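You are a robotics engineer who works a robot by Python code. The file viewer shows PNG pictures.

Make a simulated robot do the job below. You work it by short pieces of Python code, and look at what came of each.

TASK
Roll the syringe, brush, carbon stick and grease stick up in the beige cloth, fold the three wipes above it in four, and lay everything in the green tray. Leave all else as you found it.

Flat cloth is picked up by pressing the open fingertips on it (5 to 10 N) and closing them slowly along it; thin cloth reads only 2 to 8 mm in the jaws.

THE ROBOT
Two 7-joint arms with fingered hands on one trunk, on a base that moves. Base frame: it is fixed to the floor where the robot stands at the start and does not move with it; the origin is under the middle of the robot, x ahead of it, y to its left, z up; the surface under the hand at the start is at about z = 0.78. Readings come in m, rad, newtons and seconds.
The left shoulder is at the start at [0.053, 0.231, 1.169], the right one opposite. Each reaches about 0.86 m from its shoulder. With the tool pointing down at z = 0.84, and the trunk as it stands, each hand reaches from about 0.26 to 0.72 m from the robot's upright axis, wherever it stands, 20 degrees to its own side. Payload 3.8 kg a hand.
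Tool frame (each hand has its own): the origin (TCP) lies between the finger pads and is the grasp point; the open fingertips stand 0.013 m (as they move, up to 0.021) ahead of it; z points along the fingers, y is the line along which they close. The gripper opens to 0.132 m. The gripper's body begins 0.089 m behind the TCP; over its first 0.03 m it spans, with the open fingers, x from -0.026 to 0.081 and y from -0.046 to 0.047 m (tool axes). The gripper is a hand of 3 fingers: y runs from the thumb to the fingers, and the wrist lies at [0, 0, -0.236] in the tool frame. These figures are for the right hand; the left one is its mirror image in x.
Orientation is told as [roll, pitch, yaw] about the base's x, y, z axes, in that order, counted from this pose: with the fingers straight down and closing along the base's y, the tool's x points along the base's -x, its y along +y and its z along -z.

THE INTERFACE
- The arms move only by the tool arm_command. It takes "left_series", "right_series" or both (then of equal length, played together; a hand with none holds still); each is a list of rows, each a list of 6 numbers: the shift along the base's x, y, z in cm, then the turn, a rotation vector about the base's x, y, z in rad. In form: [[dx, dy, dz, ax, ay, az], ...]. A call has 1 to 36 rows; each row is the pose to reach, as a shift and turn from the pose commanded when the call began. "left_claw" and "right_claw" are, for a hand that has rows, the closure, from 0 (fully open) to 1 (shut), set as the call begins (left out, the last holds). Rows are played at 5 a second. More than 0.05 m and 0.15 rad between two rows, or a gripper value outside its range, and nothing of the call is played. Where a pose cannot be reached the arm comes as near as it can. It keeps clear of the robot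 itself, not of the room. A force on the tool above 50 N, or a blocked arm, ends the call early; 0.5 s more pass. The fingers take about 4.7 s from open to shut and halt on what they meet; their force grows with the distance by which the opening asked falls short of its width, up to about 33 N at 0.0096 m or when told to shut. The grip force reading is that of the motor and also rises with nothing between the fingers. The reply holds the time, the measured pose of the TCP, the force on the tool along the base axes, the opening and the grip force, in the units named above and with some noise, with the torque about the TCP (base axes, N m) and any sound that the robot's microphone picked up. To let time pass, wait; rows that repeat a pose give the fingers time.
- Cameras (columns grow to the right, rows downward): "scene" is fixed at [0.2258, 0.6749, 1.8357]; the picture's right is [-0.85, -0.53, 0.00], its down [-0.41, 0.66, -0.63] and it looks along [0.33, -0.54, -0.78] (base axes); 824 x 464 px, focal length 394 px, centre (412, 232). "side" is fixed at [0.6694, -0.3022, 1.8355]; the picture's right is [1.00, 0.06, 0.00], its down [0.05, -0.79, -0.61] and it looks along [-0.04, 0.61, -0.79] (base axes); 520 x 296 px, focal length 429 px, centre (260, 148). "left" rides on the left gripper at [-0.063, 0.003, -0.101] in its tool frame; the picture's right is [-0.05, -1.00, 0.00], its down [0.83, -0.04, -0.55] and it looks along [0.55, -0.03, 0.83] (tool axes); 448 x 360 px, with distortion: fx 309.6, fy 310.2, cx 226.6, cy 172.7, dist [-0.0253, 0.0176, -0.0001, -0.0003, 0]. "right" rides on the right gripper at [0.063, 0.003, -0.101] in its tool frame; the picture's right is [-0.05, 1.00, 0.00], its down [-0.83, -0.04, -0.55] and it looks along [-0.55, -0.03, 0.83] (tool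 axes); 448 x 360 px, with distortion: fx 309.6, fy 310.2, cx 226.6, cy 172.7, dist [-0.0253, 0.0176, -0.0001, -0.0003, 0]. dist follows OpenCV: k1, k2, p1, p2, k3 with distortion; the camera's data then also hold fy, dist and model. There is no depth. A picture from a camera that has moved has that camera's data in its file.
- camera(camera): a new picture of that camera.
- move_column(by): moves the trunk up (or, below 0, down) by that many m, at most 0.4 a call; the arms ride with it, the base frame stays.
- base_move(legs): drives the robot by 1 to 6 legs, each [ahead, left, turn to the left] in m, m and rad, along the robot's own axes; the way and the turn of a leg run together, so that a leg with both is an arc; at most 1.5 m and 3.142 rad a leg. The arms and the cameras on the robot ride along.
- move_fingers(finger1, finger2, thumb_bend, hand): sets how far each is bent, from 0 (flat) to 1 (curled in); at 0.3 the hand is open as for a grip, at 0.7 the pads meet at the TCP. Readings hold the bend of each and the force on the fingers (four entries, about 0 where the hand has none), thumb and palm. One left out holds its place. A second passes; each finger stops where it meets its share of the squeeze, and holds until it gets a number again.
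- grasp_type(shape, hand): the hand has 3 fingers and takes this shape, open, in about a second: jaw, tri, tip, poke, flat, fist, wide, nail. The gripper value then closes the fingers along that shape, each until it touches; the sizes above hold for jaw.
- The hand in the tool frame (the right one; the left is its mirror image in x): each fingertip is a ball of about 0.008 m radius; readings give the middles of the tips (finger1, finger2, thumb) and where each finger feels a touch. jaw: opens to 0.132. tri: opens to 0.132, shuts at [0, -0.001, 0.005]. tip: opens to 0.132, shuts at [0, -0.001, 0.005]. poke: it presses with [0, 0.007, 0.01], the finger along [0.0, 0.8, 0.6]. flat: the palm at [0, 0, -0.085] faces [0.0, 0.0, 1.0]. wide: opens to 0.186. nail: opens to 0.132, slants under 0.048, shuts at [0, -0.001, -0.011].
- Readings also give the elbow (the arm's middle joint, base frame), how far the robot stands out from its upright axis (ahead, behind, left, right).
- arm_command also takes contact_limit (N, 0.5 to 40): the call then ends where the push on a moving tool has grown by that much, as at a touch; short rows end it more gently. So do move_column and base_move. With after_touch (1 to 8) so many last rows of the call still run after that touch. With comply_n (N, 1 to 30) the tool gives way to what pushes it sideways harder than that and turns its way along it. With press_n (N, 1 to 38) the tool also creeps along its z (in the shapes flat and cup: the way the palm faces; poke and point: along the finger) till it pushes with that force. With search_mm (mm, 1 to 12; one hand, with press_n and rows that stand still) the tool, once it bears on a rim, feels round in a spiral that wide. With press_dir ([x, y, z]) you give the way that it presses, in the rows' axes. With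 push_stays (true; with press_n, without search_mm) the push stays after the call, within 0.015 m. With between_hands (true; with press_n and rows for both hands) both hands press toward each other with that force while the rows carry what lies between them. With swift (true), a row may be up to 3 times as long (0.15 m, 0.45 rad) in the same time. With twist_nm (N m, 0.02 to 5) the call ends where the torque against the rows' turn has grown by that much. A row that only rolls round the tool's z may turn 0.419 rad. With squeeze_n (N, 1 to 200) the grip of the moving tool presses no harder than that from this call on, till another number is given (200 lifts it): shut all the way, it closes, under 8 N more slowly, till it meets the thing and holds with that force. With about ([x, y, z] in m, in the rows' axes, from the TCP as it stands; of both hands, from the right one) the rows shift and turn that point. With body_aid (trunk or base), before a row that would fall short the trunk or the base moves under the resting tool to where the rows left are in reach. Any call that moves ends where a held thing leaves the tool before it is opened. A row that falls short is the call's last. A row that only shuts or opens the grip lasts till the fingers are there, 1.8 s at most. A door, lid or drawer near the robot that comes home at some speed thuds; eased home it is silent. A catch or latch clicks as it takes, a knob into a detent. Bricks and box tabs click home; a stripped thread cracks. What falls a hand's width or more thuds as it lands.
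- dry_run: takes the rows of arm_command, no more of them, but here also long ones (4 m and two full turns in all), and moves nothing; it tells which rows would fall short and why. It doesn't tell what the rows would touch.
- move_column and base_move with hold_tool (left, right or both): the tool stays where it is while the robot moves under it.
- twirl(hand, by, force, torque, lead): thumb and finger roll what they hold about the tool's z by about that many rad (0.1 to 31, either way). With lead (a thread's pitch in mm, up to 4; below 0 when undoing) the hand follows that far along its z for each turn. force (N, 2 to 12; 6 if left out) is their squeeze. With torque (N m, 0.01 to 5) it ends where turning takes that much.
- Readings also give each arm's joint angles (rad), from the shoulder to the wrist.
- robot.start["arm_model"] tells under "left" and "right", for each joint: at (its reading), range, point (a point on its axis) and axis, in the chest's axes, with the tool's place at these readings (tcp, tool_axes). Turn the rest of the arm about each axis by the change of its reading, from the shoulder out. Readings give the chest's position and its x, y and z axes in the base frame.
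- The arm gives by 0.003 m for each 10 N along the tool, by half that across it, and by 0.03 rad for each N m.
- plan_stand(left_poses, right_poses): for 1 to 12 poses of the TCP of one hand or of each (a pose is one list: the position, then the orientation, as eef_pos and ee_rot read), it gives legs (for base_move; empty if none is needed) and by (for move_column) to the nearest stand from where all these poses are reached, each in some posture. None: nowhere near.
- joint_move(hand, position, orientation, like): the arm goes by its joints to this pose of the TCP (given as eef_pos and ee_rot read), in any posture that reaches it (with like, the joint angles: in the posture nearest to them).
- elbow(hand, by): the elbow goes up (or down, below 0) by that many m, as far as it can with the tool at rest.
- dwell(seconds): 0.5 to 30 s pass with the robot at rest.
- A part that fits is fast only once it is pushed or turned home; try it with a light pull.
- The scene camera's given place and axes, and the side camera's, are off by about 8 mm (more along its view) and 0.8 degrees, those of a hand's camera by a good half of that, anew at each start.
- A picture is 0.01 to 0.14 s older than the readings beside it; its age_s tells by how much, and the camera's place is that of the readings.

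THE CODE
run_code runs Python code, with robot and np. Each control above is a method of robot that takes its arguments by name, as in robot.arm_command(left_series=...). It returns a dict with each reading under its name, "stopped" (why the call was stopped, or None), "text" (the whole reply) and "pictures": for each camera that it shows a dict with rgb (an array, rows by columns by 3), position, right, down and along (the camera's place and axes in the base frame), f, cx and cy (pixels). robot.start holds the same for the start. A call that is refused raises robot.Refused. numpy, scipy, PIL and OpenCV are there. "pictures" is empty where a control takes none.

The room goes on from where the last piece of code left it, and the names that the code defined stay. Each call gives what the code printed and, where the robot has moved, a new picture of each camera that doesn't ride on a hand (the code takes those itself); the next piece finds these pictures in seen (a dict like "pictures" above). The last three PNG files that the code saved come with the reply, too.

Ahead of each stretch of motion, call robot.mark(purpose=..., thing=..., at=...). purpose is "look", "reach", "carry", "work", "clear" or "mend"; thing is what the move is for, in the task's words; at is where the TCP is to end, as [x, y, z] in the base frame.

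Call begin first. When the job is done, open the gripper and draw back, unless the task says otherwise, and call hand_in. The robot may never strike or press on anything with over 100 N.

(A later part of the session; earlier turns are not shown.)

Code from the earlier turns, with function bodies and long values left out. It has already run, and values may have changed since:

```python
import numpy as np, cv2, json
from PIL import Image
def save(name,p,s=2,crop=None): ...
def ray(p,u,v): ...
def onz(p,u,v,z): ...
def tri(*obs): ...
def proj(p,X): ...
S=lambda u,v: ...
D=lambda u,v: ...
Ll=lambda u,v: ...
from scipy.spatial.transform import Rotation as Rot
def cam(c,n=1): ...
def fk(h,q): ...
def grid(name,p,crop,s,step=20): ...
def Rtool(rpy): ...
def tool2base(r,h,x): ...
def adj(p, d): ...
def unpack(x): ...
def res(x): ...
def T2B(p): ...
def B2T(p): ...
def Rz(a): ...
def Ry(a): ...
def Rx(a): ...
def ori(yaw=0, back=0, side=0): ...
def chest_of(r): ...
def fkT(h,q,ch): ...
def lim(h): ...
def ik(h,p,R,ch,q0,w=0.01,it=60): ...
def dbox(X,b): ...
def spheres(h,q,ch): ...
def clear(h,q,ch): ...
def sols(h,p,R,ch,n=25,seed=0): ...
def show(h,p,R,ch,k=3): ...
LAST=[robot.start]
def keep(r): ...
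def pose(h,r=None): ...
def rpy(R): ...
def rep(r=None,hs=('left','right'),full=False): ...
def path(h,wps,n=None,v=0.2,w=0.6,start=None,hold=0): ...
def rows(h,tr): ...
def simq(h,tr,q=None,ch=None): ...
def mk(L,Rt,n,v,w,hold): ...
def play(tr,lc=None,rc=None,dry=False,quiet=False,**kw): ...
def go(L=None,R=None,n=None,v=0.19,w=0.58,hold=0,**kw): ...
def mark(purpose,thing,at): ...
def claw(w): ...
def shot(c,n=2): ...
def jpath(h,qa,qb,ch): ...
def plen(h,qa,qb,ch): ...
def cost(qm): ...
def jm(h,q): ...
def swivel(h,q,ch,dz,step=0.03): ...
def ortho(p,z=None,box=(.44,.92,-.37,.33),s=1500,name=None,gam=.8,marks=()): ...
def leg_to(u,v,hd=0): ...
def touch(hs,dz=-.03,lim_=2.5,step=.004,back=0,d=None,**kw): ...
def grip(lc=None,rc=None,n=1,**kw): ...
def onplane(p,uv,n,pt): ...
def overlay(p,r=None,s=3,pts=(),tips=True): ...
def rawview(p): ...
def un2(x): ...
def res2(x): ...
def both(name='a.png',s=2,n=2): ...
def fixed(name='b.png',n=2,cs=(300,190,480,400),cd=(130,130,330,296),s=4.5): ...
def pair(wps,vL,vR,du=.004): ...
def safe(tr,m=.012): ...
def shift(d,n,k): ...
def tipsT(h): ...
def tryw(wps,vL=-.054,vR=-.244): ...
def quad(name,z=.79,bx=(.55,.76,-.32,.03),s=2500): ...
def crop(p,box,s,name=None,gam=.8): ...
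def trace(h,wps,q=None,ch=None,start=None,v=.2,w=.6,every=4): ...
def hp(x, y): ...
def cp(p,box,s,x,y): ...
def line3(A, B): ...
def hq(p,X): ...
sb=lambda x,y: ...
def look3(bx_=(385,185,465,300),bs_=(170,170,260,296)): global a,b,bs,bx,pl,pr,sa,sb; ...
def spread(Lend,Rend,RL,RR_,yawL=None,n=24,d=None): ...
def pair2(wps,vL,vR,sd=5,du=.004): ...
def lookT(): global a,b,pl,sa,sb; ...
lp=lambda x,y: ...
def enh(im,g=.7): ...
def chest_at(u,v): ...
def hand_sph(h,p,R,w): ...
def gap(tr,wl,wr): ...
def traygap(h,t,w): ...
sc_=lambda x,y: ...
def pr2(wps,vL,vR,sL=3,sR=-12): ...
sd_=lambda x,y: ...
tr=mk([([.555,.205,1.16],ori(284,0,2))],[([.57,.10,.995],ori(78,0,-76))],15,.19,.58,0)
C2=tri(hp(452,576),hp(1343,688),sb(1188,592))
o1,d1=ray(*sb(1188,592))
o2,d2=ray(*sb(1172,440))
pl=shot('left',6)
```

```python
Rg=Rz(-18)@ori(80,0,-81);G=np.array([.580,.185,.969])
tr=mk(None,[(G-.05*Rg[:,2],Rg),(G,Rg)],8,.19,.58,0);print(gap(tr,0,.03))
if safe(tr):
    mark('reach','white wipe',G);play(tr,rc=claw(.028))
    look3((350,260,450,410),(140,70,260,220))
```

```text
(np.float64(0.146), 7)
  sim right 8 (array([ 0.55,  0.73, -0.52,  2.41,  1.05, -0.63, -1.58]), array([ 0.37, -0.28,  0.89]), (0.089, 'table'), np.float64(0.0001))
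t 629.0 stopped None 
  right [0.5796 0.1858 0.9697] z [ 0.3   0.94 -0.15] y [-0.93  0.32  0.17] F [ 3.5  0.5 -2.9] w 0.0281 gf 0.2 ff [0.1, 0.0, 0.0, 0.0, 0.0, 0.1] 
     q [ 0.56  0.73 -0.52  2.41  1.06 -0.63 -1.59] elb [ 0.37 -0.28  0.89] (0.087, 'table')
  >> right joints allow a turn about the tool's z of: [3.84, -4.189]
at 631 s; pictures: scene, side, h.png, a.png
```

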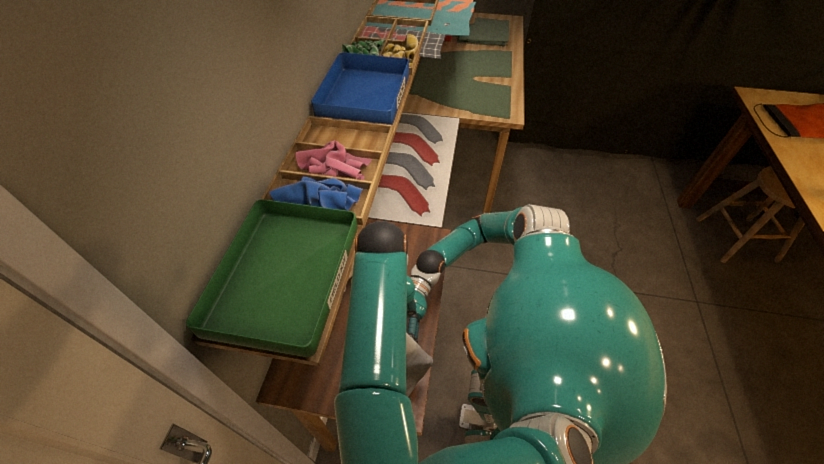

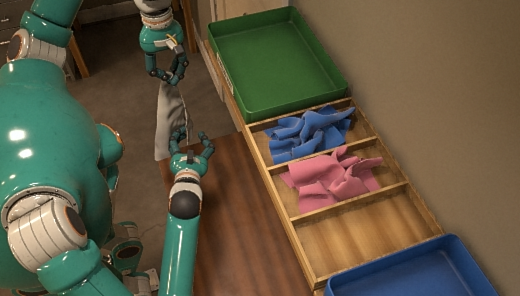

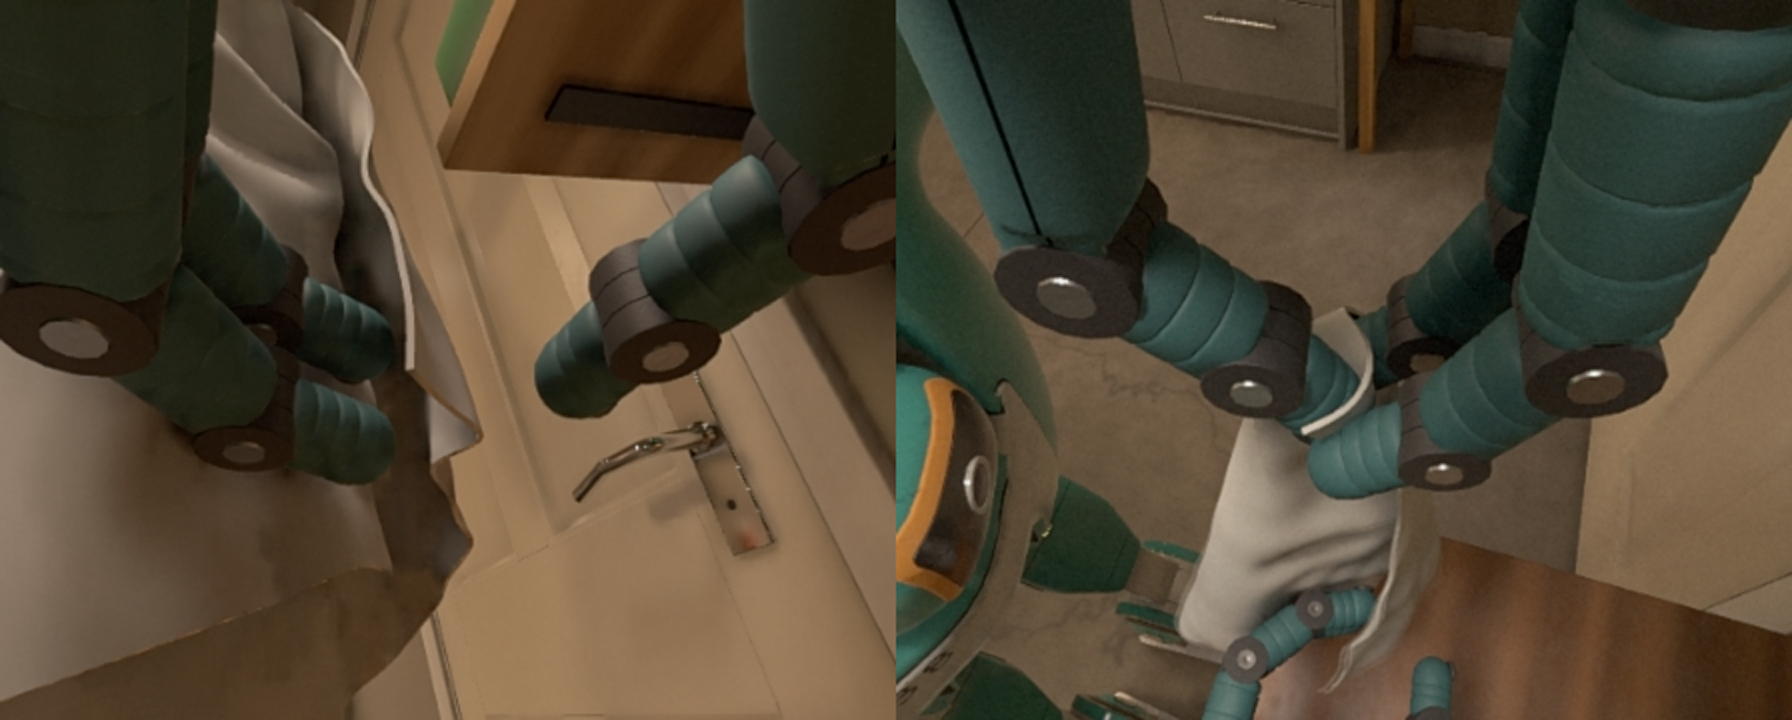

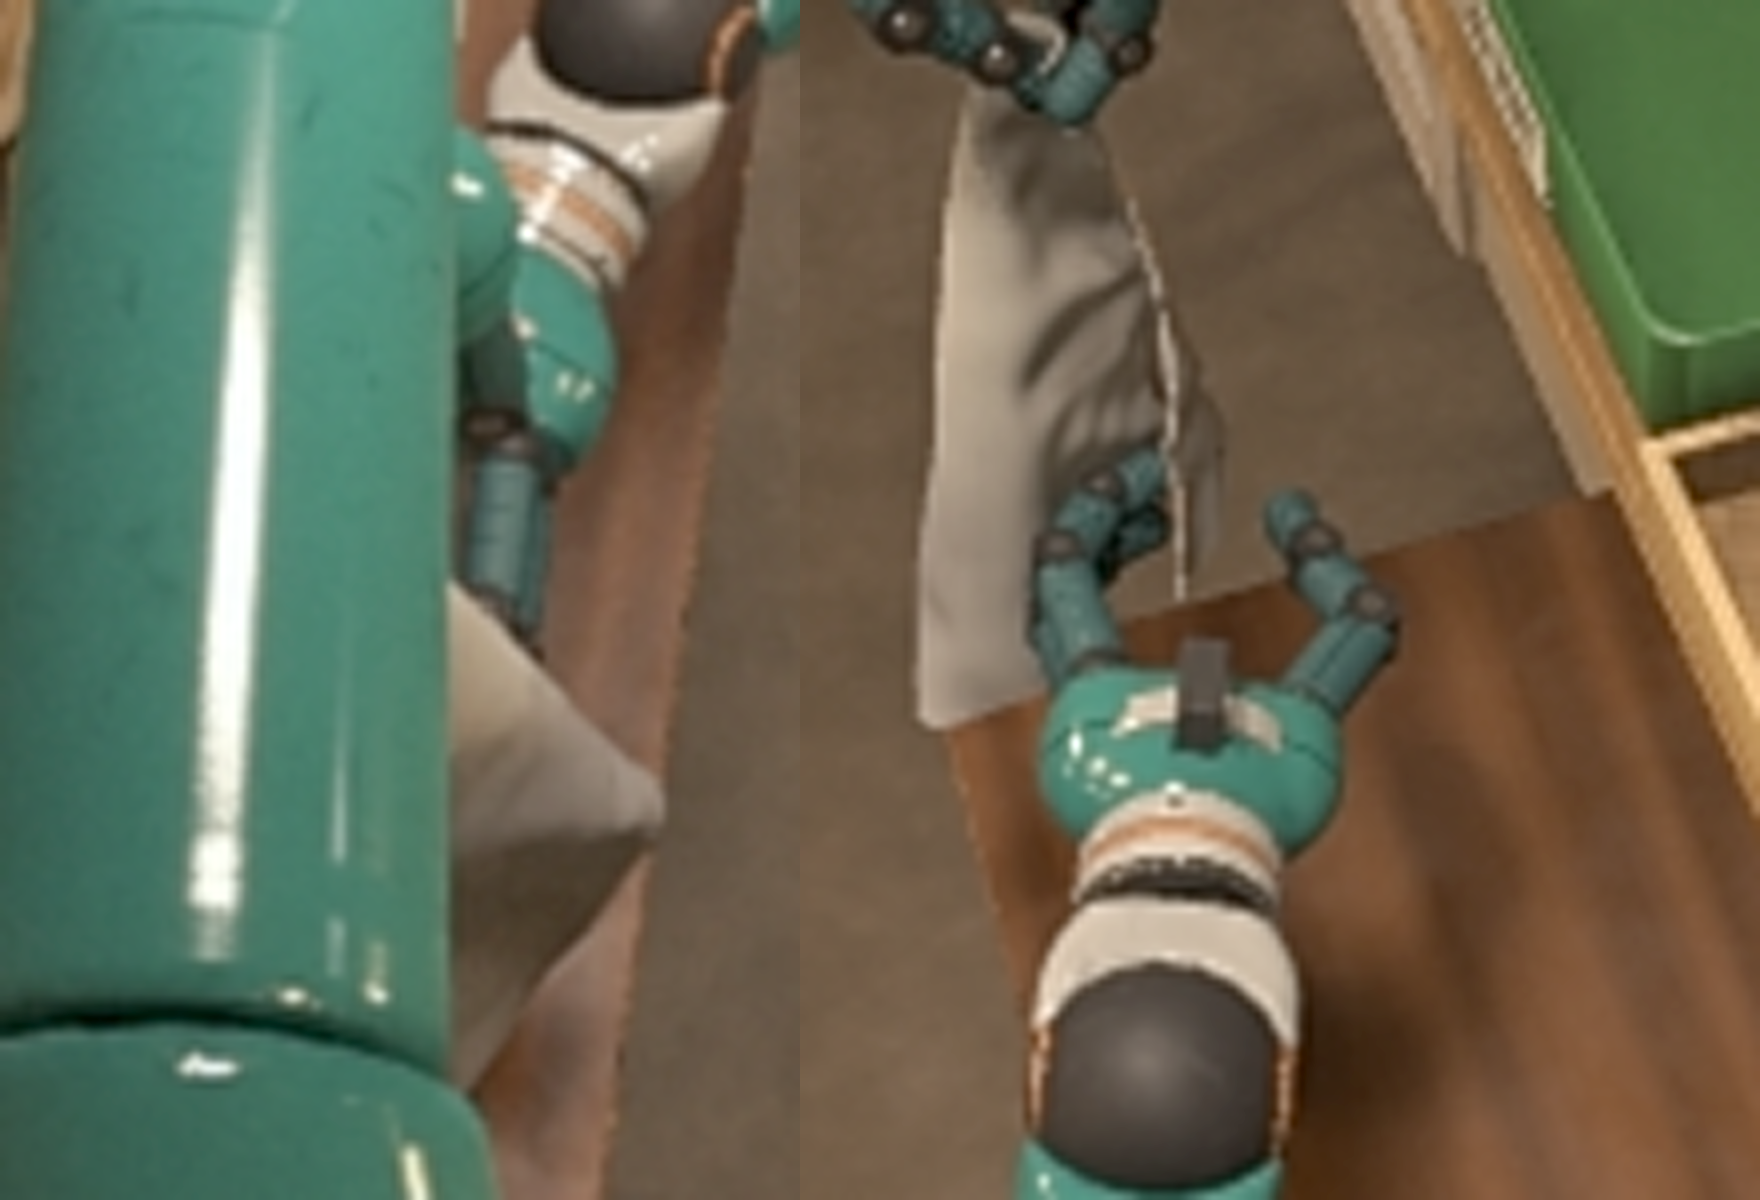

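```python
p,R=pose('right');G2=p+.006*R[:,1]+.001*R[:,2]
play(mk(None,[(G2,R)],2,.19,.58,5),rc=1,squeeze_n=20)
pl,pr=both('h.png',n=3)
def frame(phi):
    f_=np.radians(phi);return np.array([np.cos(f_),np.sin(f_),0]),np.array([-np.sin(f_),np.cos(f_),0])
def pairF(c,phi,wps,half,sd=3,ub=0):
    # wps: (s from c, z, back, extra lean toward the robot)
    d,e=frame(phi);c=np.array([c[0],c[1],0.]);out=[]
    for sg in(1,-1):
        out.append([(c+s*d+sg*half*e+[0,0,z],Ry(-(x if sg<0 else x*ub))@Rz(phi)@ori(90,bk,sg*sd)) for s,z,bk,x in wps])
    return out
def chk(h,wps,q,w=0):
    ch=chest_of(LAST[0]);L=lim(h);t=path(h,wps[1:],None,start=wps[0]);t=[wps[0]]+t;worst=(9,'');jm_=(9,0);em=0
    for p,R in t:
        q,e=ik(h,p,R,ch,q,it=200);em=max(em,e);worst=min(worst,clear(h,q,ch));m=np.minimum(q-L[:,0],L[:,1]-q);jm_=min(jm_,(round(m.min(),2),int(m.argmin())+1))
    return q,dict(arm=worst,hand=traygap(h,t,w),joint=jm_,err=round(em,4),elb=np.round(fkT(h,q,ch)[2][3],2))
qL0=np.array([1.96,1.23,-1.05,2.26,1.9,-1.6,-1.61]);qR0=np.array([2.01,1.03,-1.07,2.21,1.86,-1.61,-1.45])
for phi in(25,32,40):
    f_=np.radians(phi);c=(.498+.061*np.cos(f_)+.122*np.sin(f_),.15)
    Lw,Rw=pairF(c,phi,[(-.068,1.06,12,10),(-.061,1.025,14,10),(-.024,.985,18,8),(.011,.945,22,8),(.046,.905,26,6),(.014,.87,24,3),(-.018,.836,22,0),(-.043,.807,20,0)],.103)
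    qL,a_=chk('left',Lw,qL0);qR,b_=chk('right',Rw,qR0);print(phi,np.round(c,3),'\n L',a_,'\n R',b_)
    L2,R2=pairF(c,phi-90,[(0,.85,0,0),(0,.797,0,0)],.04,6)
    qL,a_=chk('left',[Lw[-1]]+L2,qL,.05);qR,b_=chk('right',[Rw[-1]]+R2,qR,.05);print(' L2',a_,np.round(qL,2),'\n R2',b_,np.round(qR,2))
```

```text
t 632.7 stopped None 
  right [0.5744 0.1886 0.9704] z [ 0.3   0.94 -0.15] y [-0.93  0.32  0.17] F [ 3.5  0.4 -2.6] w 0.0 gf 20.2 ff [0.0, 0.1, 0.0, 0.0, 0.0, 0.1] 
     q [ 0.55  0.72 -0.52  2.42  1.03 -0.65 -1.57] elb [ 0.37 -0.27  0.89] (0.086, 'table')
  >> right joints allow a turn about the tool's z of: [3.665, -4.189]
25 [0.605 0.15 ] 
 L {'arm': (0.071, 'shelf'), 'hand': 0.105, 'joint': (np.float64(0.04), 4), 'err': np.float64(0.0002), 'elb': array([0.6 , 0.44, 1.11])} 
 R {'arm': (0.036, 'shelf'), 'hand': 0.041, 'joint': (np.float64(0.03), 4), 'err': np.float64(0.0002), 'elb': array([ 0.51, -0.3 ,  1.08])}
 L2 {'arm': (-0.023, 'shelf'), 'hand': 0.006, 'joint': (np.float64(0.09), 4), 'err': np.float64(0.0002), 'elb': array([0.6 , 0.45, 1.14])} [ 1.81  0.66 -1.64  1.71  1.64 -1.17 -2.87] 
 R2 {'arm': (0.068, 'shelf'), 'hand': 0.084, 'joint': (np.float64(0.16), 4), 'err': np.float64(0.0002), 'elb': array([ 0.55, -0.17,  0.99])} [ 1.3   0.6  -1.14  2.12  1.04 -1.71 -0.34]
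32 [0.614 0.15 ] 
 L {'arm': (0.052, 'shelf'), 'hand': 0.105, 'joint': (np.float64(0.09), 4), 'err': np.float64(0.0002), 'elb': array([0.6 , 0.42, 1.12])} 
 R {'arm': (0.015, 'shelf'), 'hand': 0.02, 'joint': (np.float64(0.12), 4), 'err': np.float64(0.0002), 'elb': array([ 0.51, -0.3 ,  1.08])}
 L2 {'arm': (-0.026, 'shelf'), 'hand': 0.006, 'joint': (np.float64(0.15), 4), 'err': np.float64(0.0002), 'elb': array([0.6 , 0.45, 1.14])} [ 1.82  0.68 -1.65  1.71  1.64 -1.15 -2.77] 
 R2 {'arm': (0.068, 'shelf'), 'hand': 0.072, 'joint': (np.float64(0.23), 4), 'err': np.float64(0.0002), 'elb': array([ 0.55, -0.18,  1.  ])} [ 1.31  0.63 -1.14  2.09  1.06 -1.67 -0.5 ]
40 [0.623 0.15 ] 
 L {'arm': (0.032, 'shelf'), 'hand': 0.106, 'joint': (np.float64(0.14), 4), 'err': np.float64(0.0002), 'elb': array([0.61, 0.39, 1.13])} 
 R {'arm': (-0.014, 'shelf'), 'hand': -0.006, 'joint': (np.float64(0.22), 4), 'err': np.float64(0.0001), 'elb': array([ 0.51, -0.3 ,  1.08])}
 L2 {'arm': (-0.027, 'shelf'), 'hand': 0.006, 'joint': (np.float64(0.23), 4), 'err': np.float64(0.0002), 'elb': array([0.6 , 0.46, 1.15])} [ 1.82  0.69 -1.66  1.71  1.65 -1.13 -2.65] 
 R2 {'arm': (0.056, 'shelf'), 'hand': 0.059, 'joint': (np.float64(0.29), 4), 'err': np.float64(0.0001), 'elb': array([ 0.55, -0.19,  1.01])} [ 1.32  0.66 -1.14  2.06  1.09 -1.63 -0.68]
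at 635 s; pictures: scene, side, h.png
```

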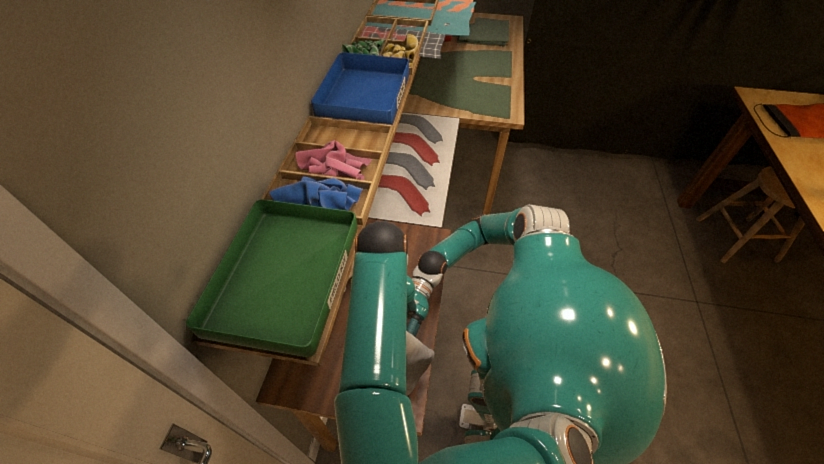

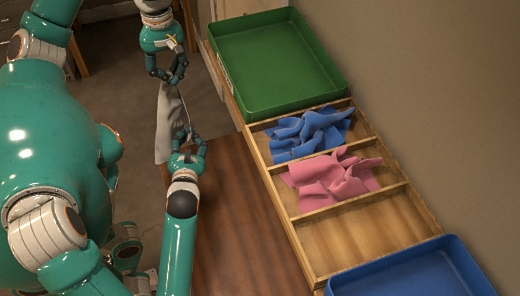

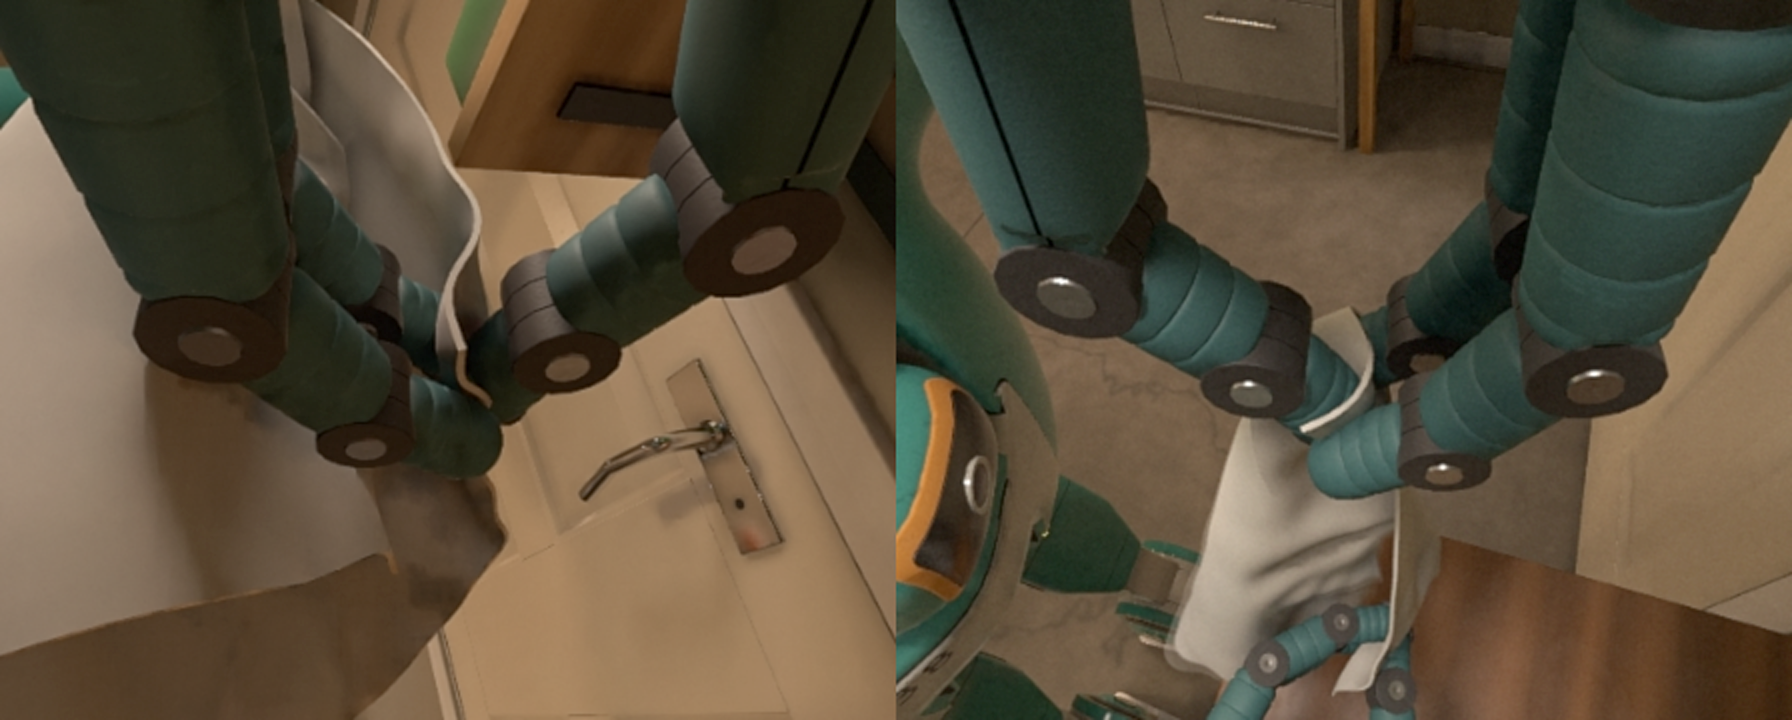

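```python
ch=chest_of(LAST[0])
for phi,c in[(30,(.607,.15)),(30,(.607,.10))]:
  for sd in(2,6):
    L2,R2=pairF(c,phi-90,[(0,.85,0,0),(0,.797,0,0)],.04,sd)
    for P,R_ in L2[:1]:
        S_=sols('left',P,R_,ch,n=40)
        print(phi,c,sd,np.round(P,3))
        last=0
        for q in S_:
            e=fkT('left',q,ch)[2][3]
            if e[2]-last>.03 and q[5]<0 and q[6]<0: last=e[2];print('   ',np.round(q,2),np.round(e,2),clear('left',q,ch))
```

```text
30 (0.607, 0.15) 2 [0.642 0.17  0.85 ]
    [ 1.27  0.44 -0.78  1.8   1.1  -1.99 -2.85] [0.56 0.44 0.98] (0.005, 'shelf')
    [ 1.43  0.57 -0.99  1.8   1.28 -1.78 -2.76] [0.58 0.46 1.03] (0.005, 'shelf')
    [ 1.54  0.64 -1.14  1.81  1.38 -1.64 -2.73] [0.59 0.47 1.07] (0.005, 'shelf')
    [ 1.9   0.71 -1.6   1.81  1.64 -1.25 -2.7 ] [0.6  0.46 1.17] (-0.016, 'shelf')
30 (0.607, 0.15) 6 [0.642 0.17  0.85 ]
    [ 1.26  0.43 -0.73  1.76  1.14 -1.99 -2.89] [0.55 0.44 0.97] (0.005, 'shelf')
    [ 1.4   0.57 -0.95  1.77  1.32 -1.78 -2.81] [0.57 0.46 1.02] (0.005, 'shelf')
    [ 1.51  0.64 -1.1   1.77  1.42 -1.64 -2.78] [0.58 0.47 1.06] (0.005, 'shelf')
    [ 1.62  0.69 -1.24  1.77  1.51 -1.52 -2.77] [0.59 0.47 1.09] (0.001, 'shelf')
    [ 1.9   0.73 -1.6   1.78  1.72 -1.22 -2.78] [0.6  0.46 1.17] (-0.023, 'shelf')
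30 (0.607, 0.1) 2 [0.642 0.12  0.85 ]
    [ 1.33  0.3  -0.8   1.67  1.04 -1.98 -2.84] [0.56 0.39 0.98] (0.005, 'shelf')
    [ 1.44  0.4  -0.95  1.68  1.2  -1.83 -2.76] [0.58 0.41 1.02] (0.005, 'shelf')
    [ 1.54  0.47 -1.08  1.68  1.31 -1.71 -2.72] [0.59 0.41 1.05] (0.005, 'shelf')
    [ 1.64  0.51 -1.22  1.69  1.41 -1.59 -2.69] [0.6  0.42 1.08] (0.005, 'shelf')
    [ 1.94  0.57 -1.6   1.69  1.67 -1.25 -2.68] [0.6  0.41 1.17] (-0.019, 'shelf')
30 (0.607, 0.1) 6 [0.642 0.12  0.85 ]
    [ 1.31  0.3  -0.75  1.64  1.07 -1.99 -2.87] [0.56 0.39 0.97] (0.005, 'shelf')
    [ 1.45  0.43 -0.96  1.65  1.28 -1.79 -2.79] [0.58 0.41 1.02] (0.005, 'shelf')
    [ 1.57  0.5  -1.12  1.65  1.41 -1.64 -2.75] [0.59 0.42 1.06] (0.005, 'shelf')
    [ 1.94  0.58 -1.61  1.66  1.76 -1.22 -2.76] [0.6  0.41 1.17] (-0.025, 'shelf')
at 635 s; pictures: none, as the robot has not moved
```

```python
PHI=30;CC=(.607,.15)
Lw,Rw=pairF(CC,PHI,[(-.068,1.06,12,14)],.099,sd=3)
print(np.round(Lw[0][0],3),np.round(Rw[0][0],3))
tr=spread(Lw[0][0],Rw[0][0],Lw[0][1],Rw[0][1],n=27)
print([int(np.degrees(np.arctan2(R[1,1],R[0,1]))-90)%360 for p,R in tr['left'][::4]])
print(gap(tr,0,0),traygap('left',tr['left'],0),traygap('right',tr['right'],0))
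rw=np.array(rows('left',tr['left']));mx=max((Rot.from_rotvec(rw[i+1,3:])*Rot.from_rotvec(rw[i,3:]).inv()).magnitude() for i in range(len(rw)-1));print(mx)
if safe(tr) and mx<.149 and traygap('right',tr['right'],0)>.015:
    mark('work','white wipe',(Lw[0][0]+Rw[0][0])/2);play(tr)
```

```text
[0.499 0.202 1.06 ] [0.598 0.03  1.06 ]
[283, 267, 237, 207, 177, 146, 124]
(np.float64(0.101), 26) 0.056 0.037
0.13229238242325597
  sim left 27 (array([ 2.23,  0.83, -1.12,  2.35,  1.94, -1.66, -0.57]), array([0.56, 0.46, 1.29]), (0.076, 'tray'), np.float64(0.0002))
  sim right 27 (array([ 1.67,  1.13, -0.67,  2.43,  1.59, -1.76, -2.03]), array([ 0.53, -0.29,  1.18]), (0.043, 'shelf'), np.float64(0.0001))
t 640.4 stopped None 
  left [0.4987 0.203  1.0599] z [ 0.2   0.05 -0.98] y [-0.84 -0.5  -0.2 ] F [0.2 0.1 0.2] w 0.0 gf 20.0 ff [0.0, 0.0, 0.0, 0.0, 0.1, 0.1] 
     q [ 2.22  0.84 -1.12  2.35  1.94 -1.66 -0.58] elb [0.56 0.47 1.29] (0.118, 'tray')
  right [0.5983 0.0304 1.0607] z [ 0.39  0.15 -0.91] y [-0.77 -0.49 -0.41] F [ 0.9 -0.2 -1.3] w 0.0 gf 20.1 ff [0.0, 0.1, 0.0, 0.0, 0.1, 0.0] 
     q [ 1.66  1.13 -0.66  2.42  1.6  -1.76 -2.05] elb [ 0.53 -0.29  1.17] (0.045, 'shelf')
  >> left joints allow a turn about the tool's z of: [2.443, -3.84] | right joints allow a turn about the tool's z of: [5.061, -0.873]
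at 641 s; pictures: scene, side
```

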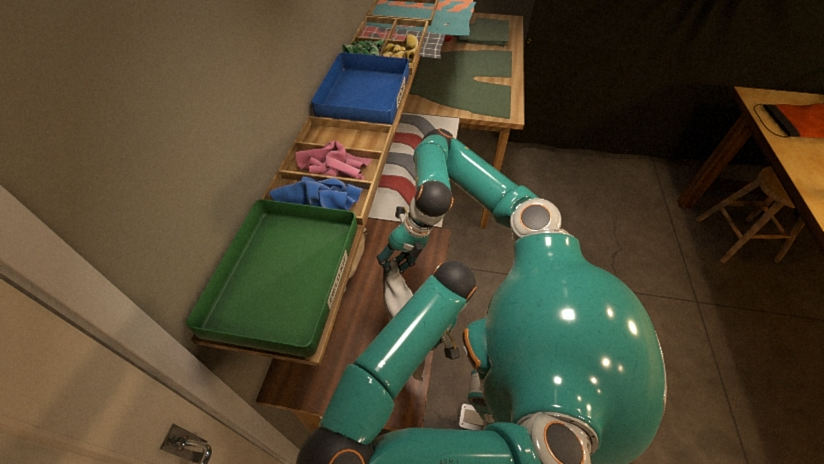

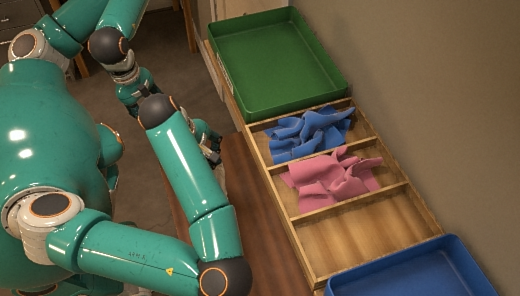

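```python
look3((350,230,450,380),(140,90,260,240))
```

```text
at 642 s; pictures: h.png, a.png
```

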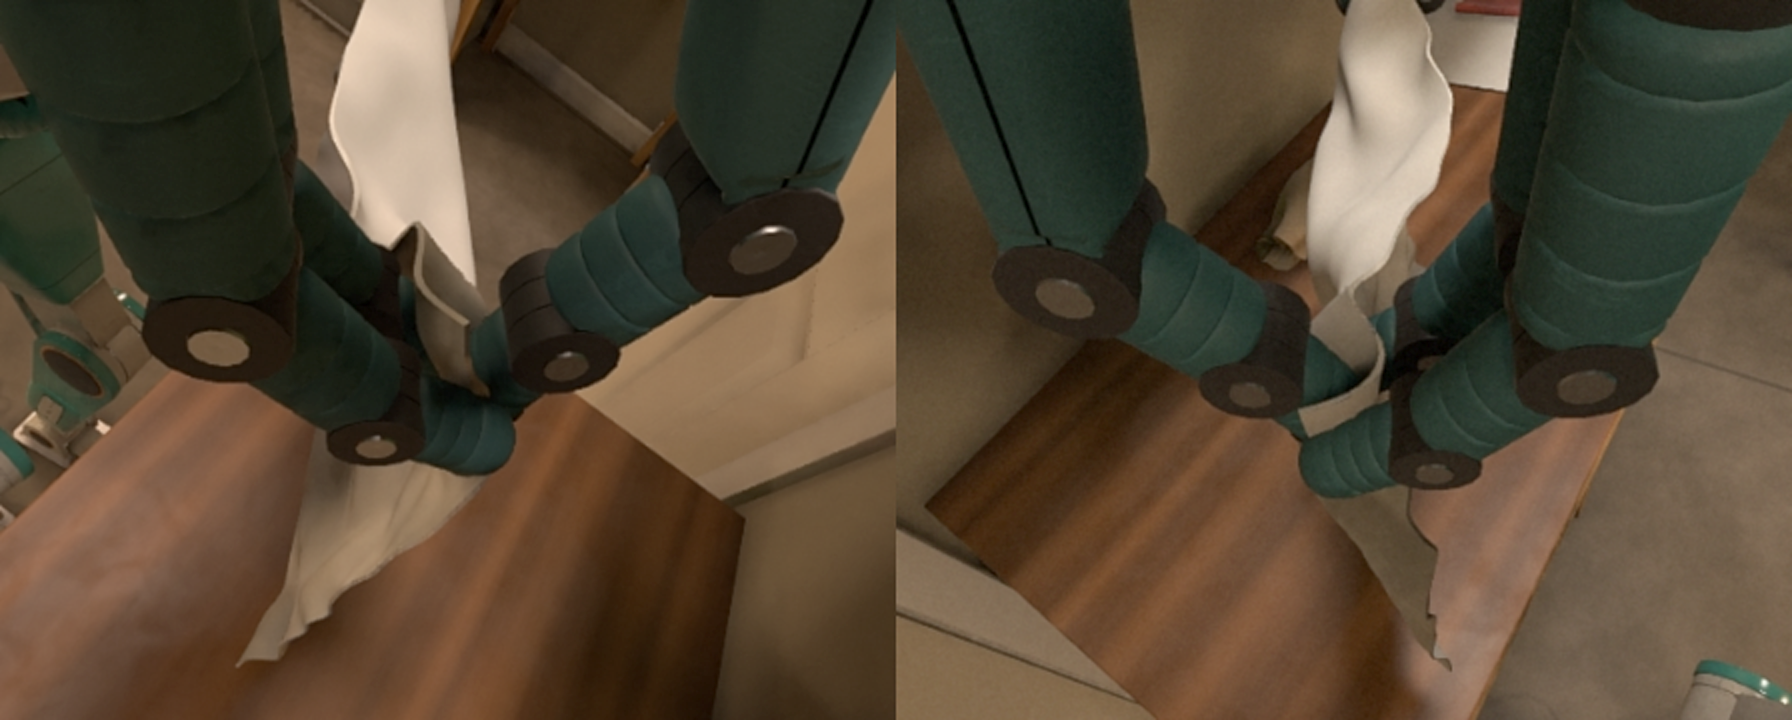

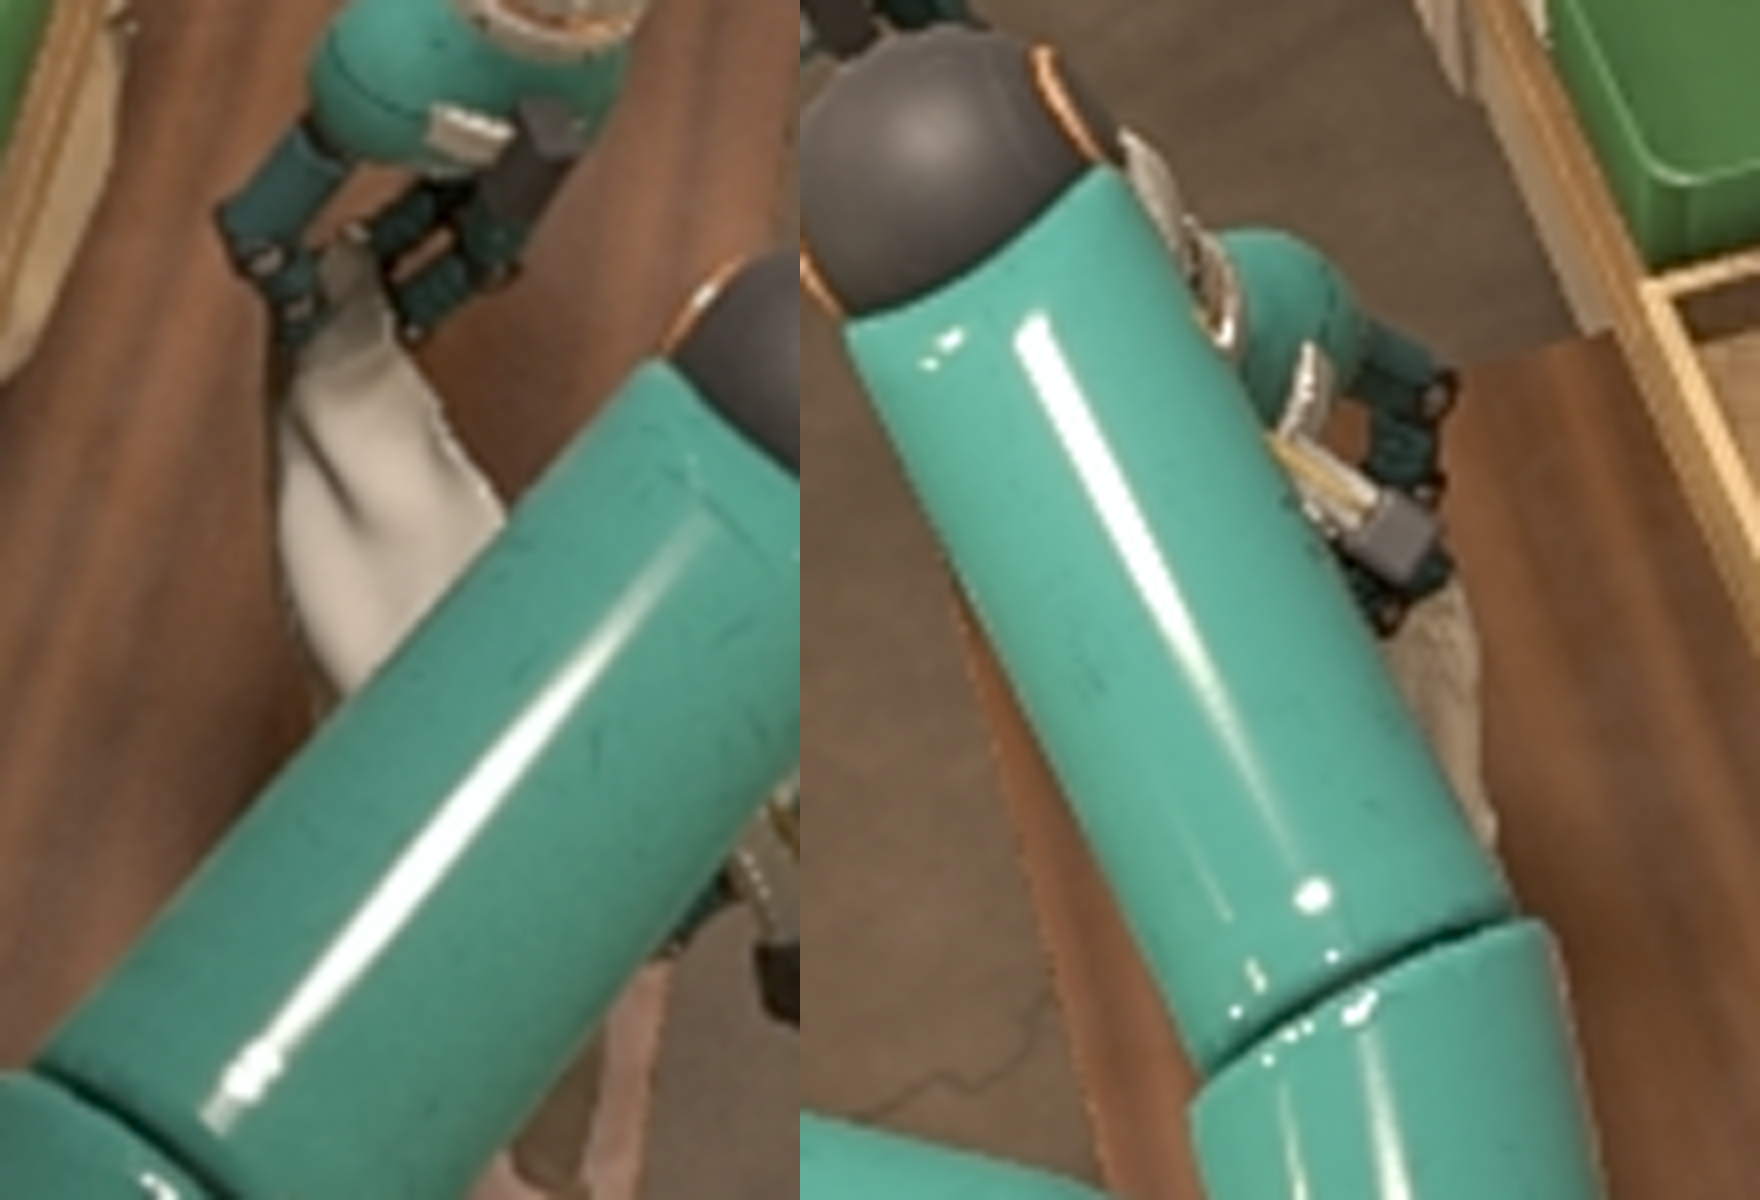

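```python
Lw,Rw=pairF(CC,PHI,[(-.061,1.025,14,13),(-.024,.985,18,10),(.011,.945,22,9),(.046,.905,26,7)],.104)
tr=mk(Lw,Rw,14,.19,.58,0);print(gap(tr,0,0),traygap('right',tr['right'],0))
if safe(tr) and traygap('right',tr['right'],0)>.015:
    mark('work','white wipe',(Lw[-1][0]+Rw[-1][0])/2);play(tr)
    look3((350,250,450,400),(140,110,260,260))
```

```text
(np.float64(0.104), 0) 0.035
  sim left 14 (array([ 1.93,  0.86, -1.55,  2.42,  1.22, -1.64, -0.61]), array([0.58, 0.5 , 1.2 ]), (0.074, 'shelf'), np.float64(0.0))
  sim right 14 (array([ 1.33,  0.95, -0.94,  2.21,  0.93, -1.42, -2.2 ]), array([ 0.53, -0.27,  1.06]), (0.031, 'shelf'), np.float64(0.0))
t 644.8 stopped None 
  left [0.5944 0.2625 0.9048] z [ 0.4   0.17 -0.9 ] y [-0.77 -0.47 -0.43] F [-0.9  0.1  0. ] w 0.0 gf 19.9 ff [0.0, 0.0, 0.0, 0.0, 0.0, 0.0] 
     q [ 1.93  0.86 -1.56  2.42  1.21 -1.64 -0.61] elb [0.58 0.5  1.2 ] (0.074, 'shelf')
  right [0.6979 0.0824 0.9045] z [ 0.46  0.25 -0.85] y [-0.73 -0.43 -0.53] F [ 1.  -0.3 -1.7] w 0.0 gf 20.1 ff [0.1, 0.1, 0.0, 0.0, 0.0, 0.0] 
     q [ 1.33  0.95 -0.96  2.21  0.93 -1.42 -2.19] elb [ 0.53 -0.27  1.06] (0.032, 'shelf')
  >> left joints allow a turn about the tool's z of: [2.443, -3.665] | right joints allow a turn about the tool's z of: [5.934, -1.92]
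at 645 s; pictures: scene, side, h.png, a.png
```

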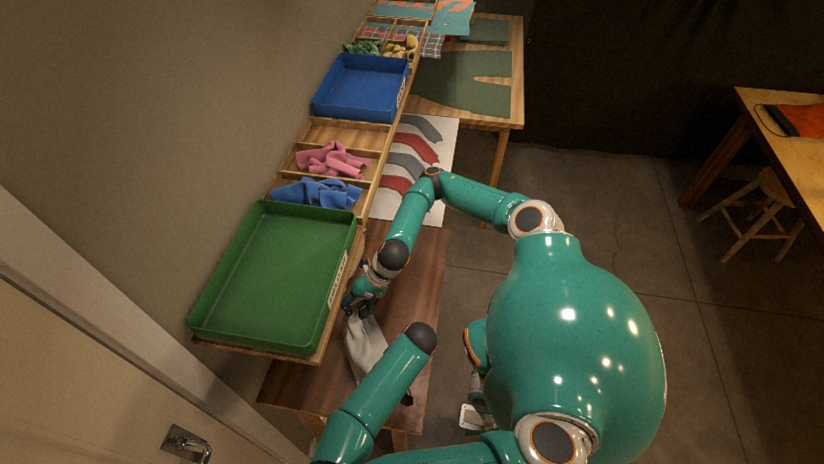

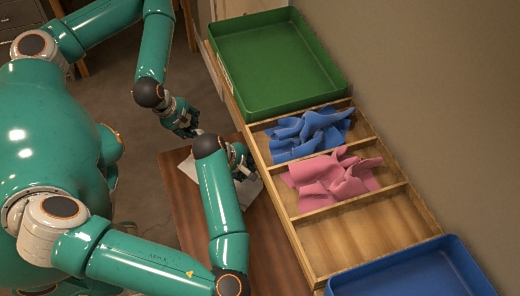

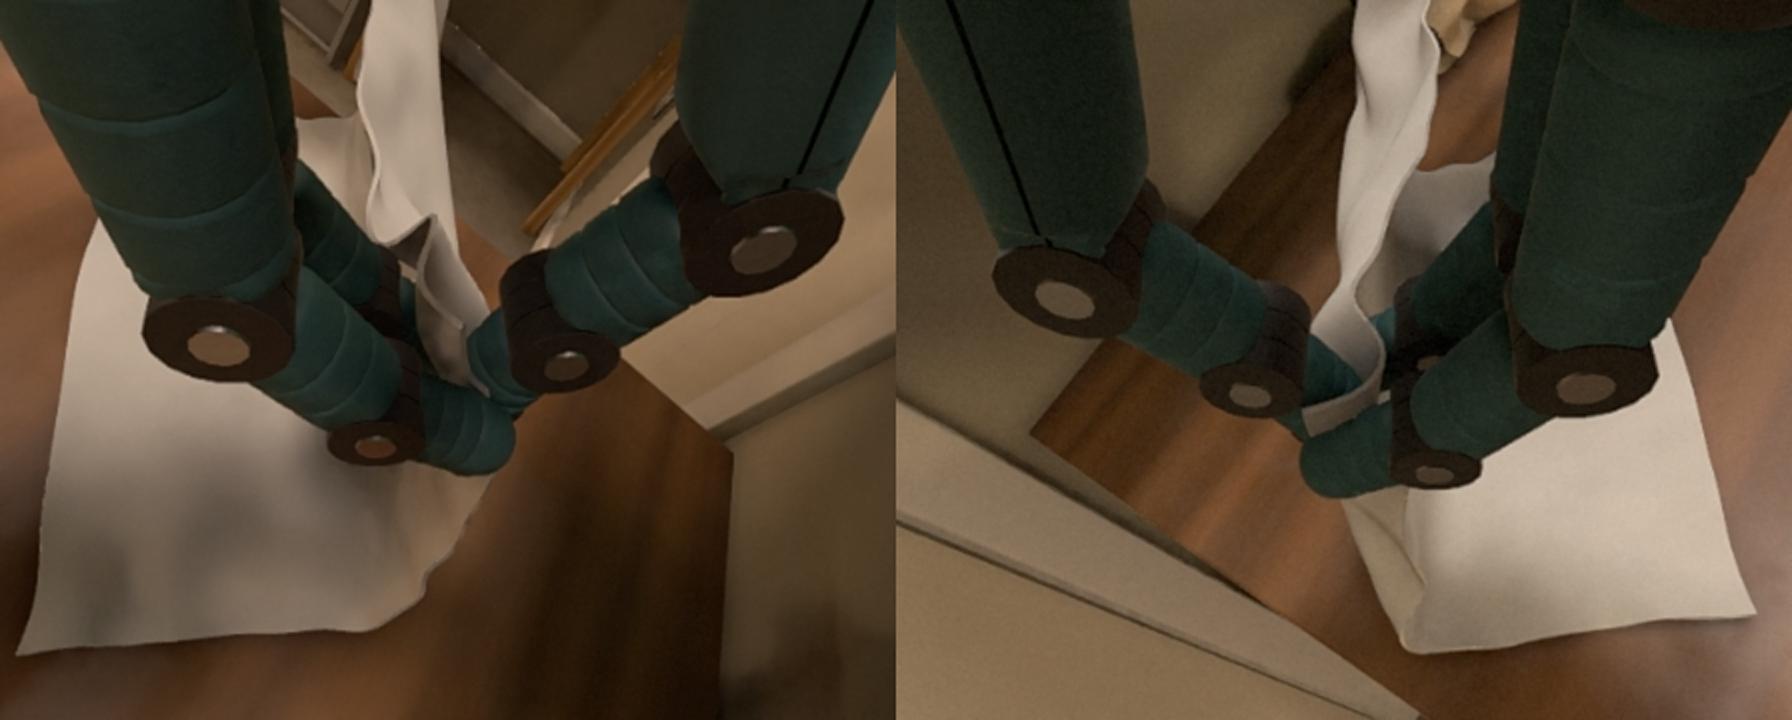

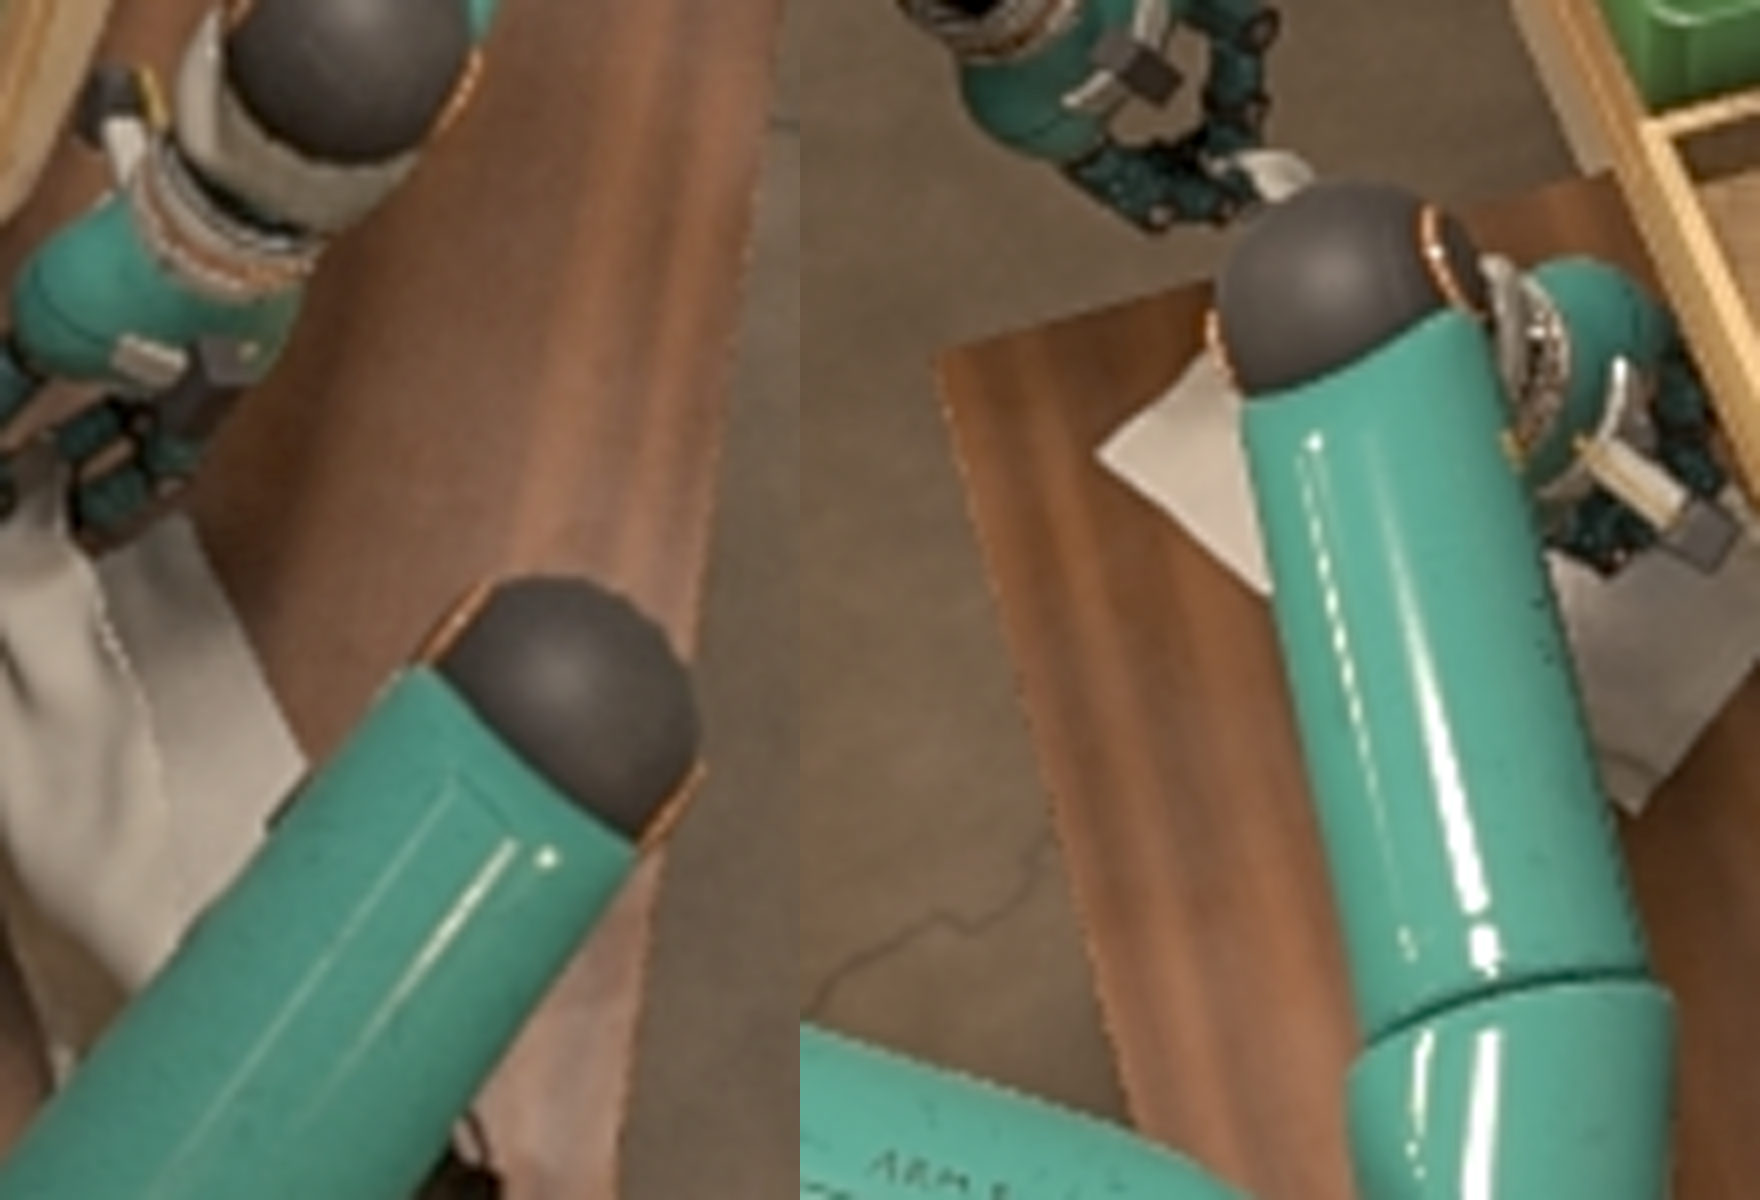

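```python
import time
print(pose('left'), pose('right'))
look3((350,250,450,400),(140,110,260,260))
```

```text
(array([0.5944, 0.2625, 0.9048]), array([[ 0.4976, -0.769 ,  0.4013],
       [-0.8657, -0.4691,  0.1746],
       [ 0.054 , -0.4343, -0.8991]])) (array([0.6979, 0.0824, 0.9045]), array([[ 0.4966, -0.7345,  0.4624],
       [-0.8679, -0.4276,  0.2528],
       [ 0.012 , -0.5269, -0.8498]]))
at 645 s; pictures: h.png, a.png
```

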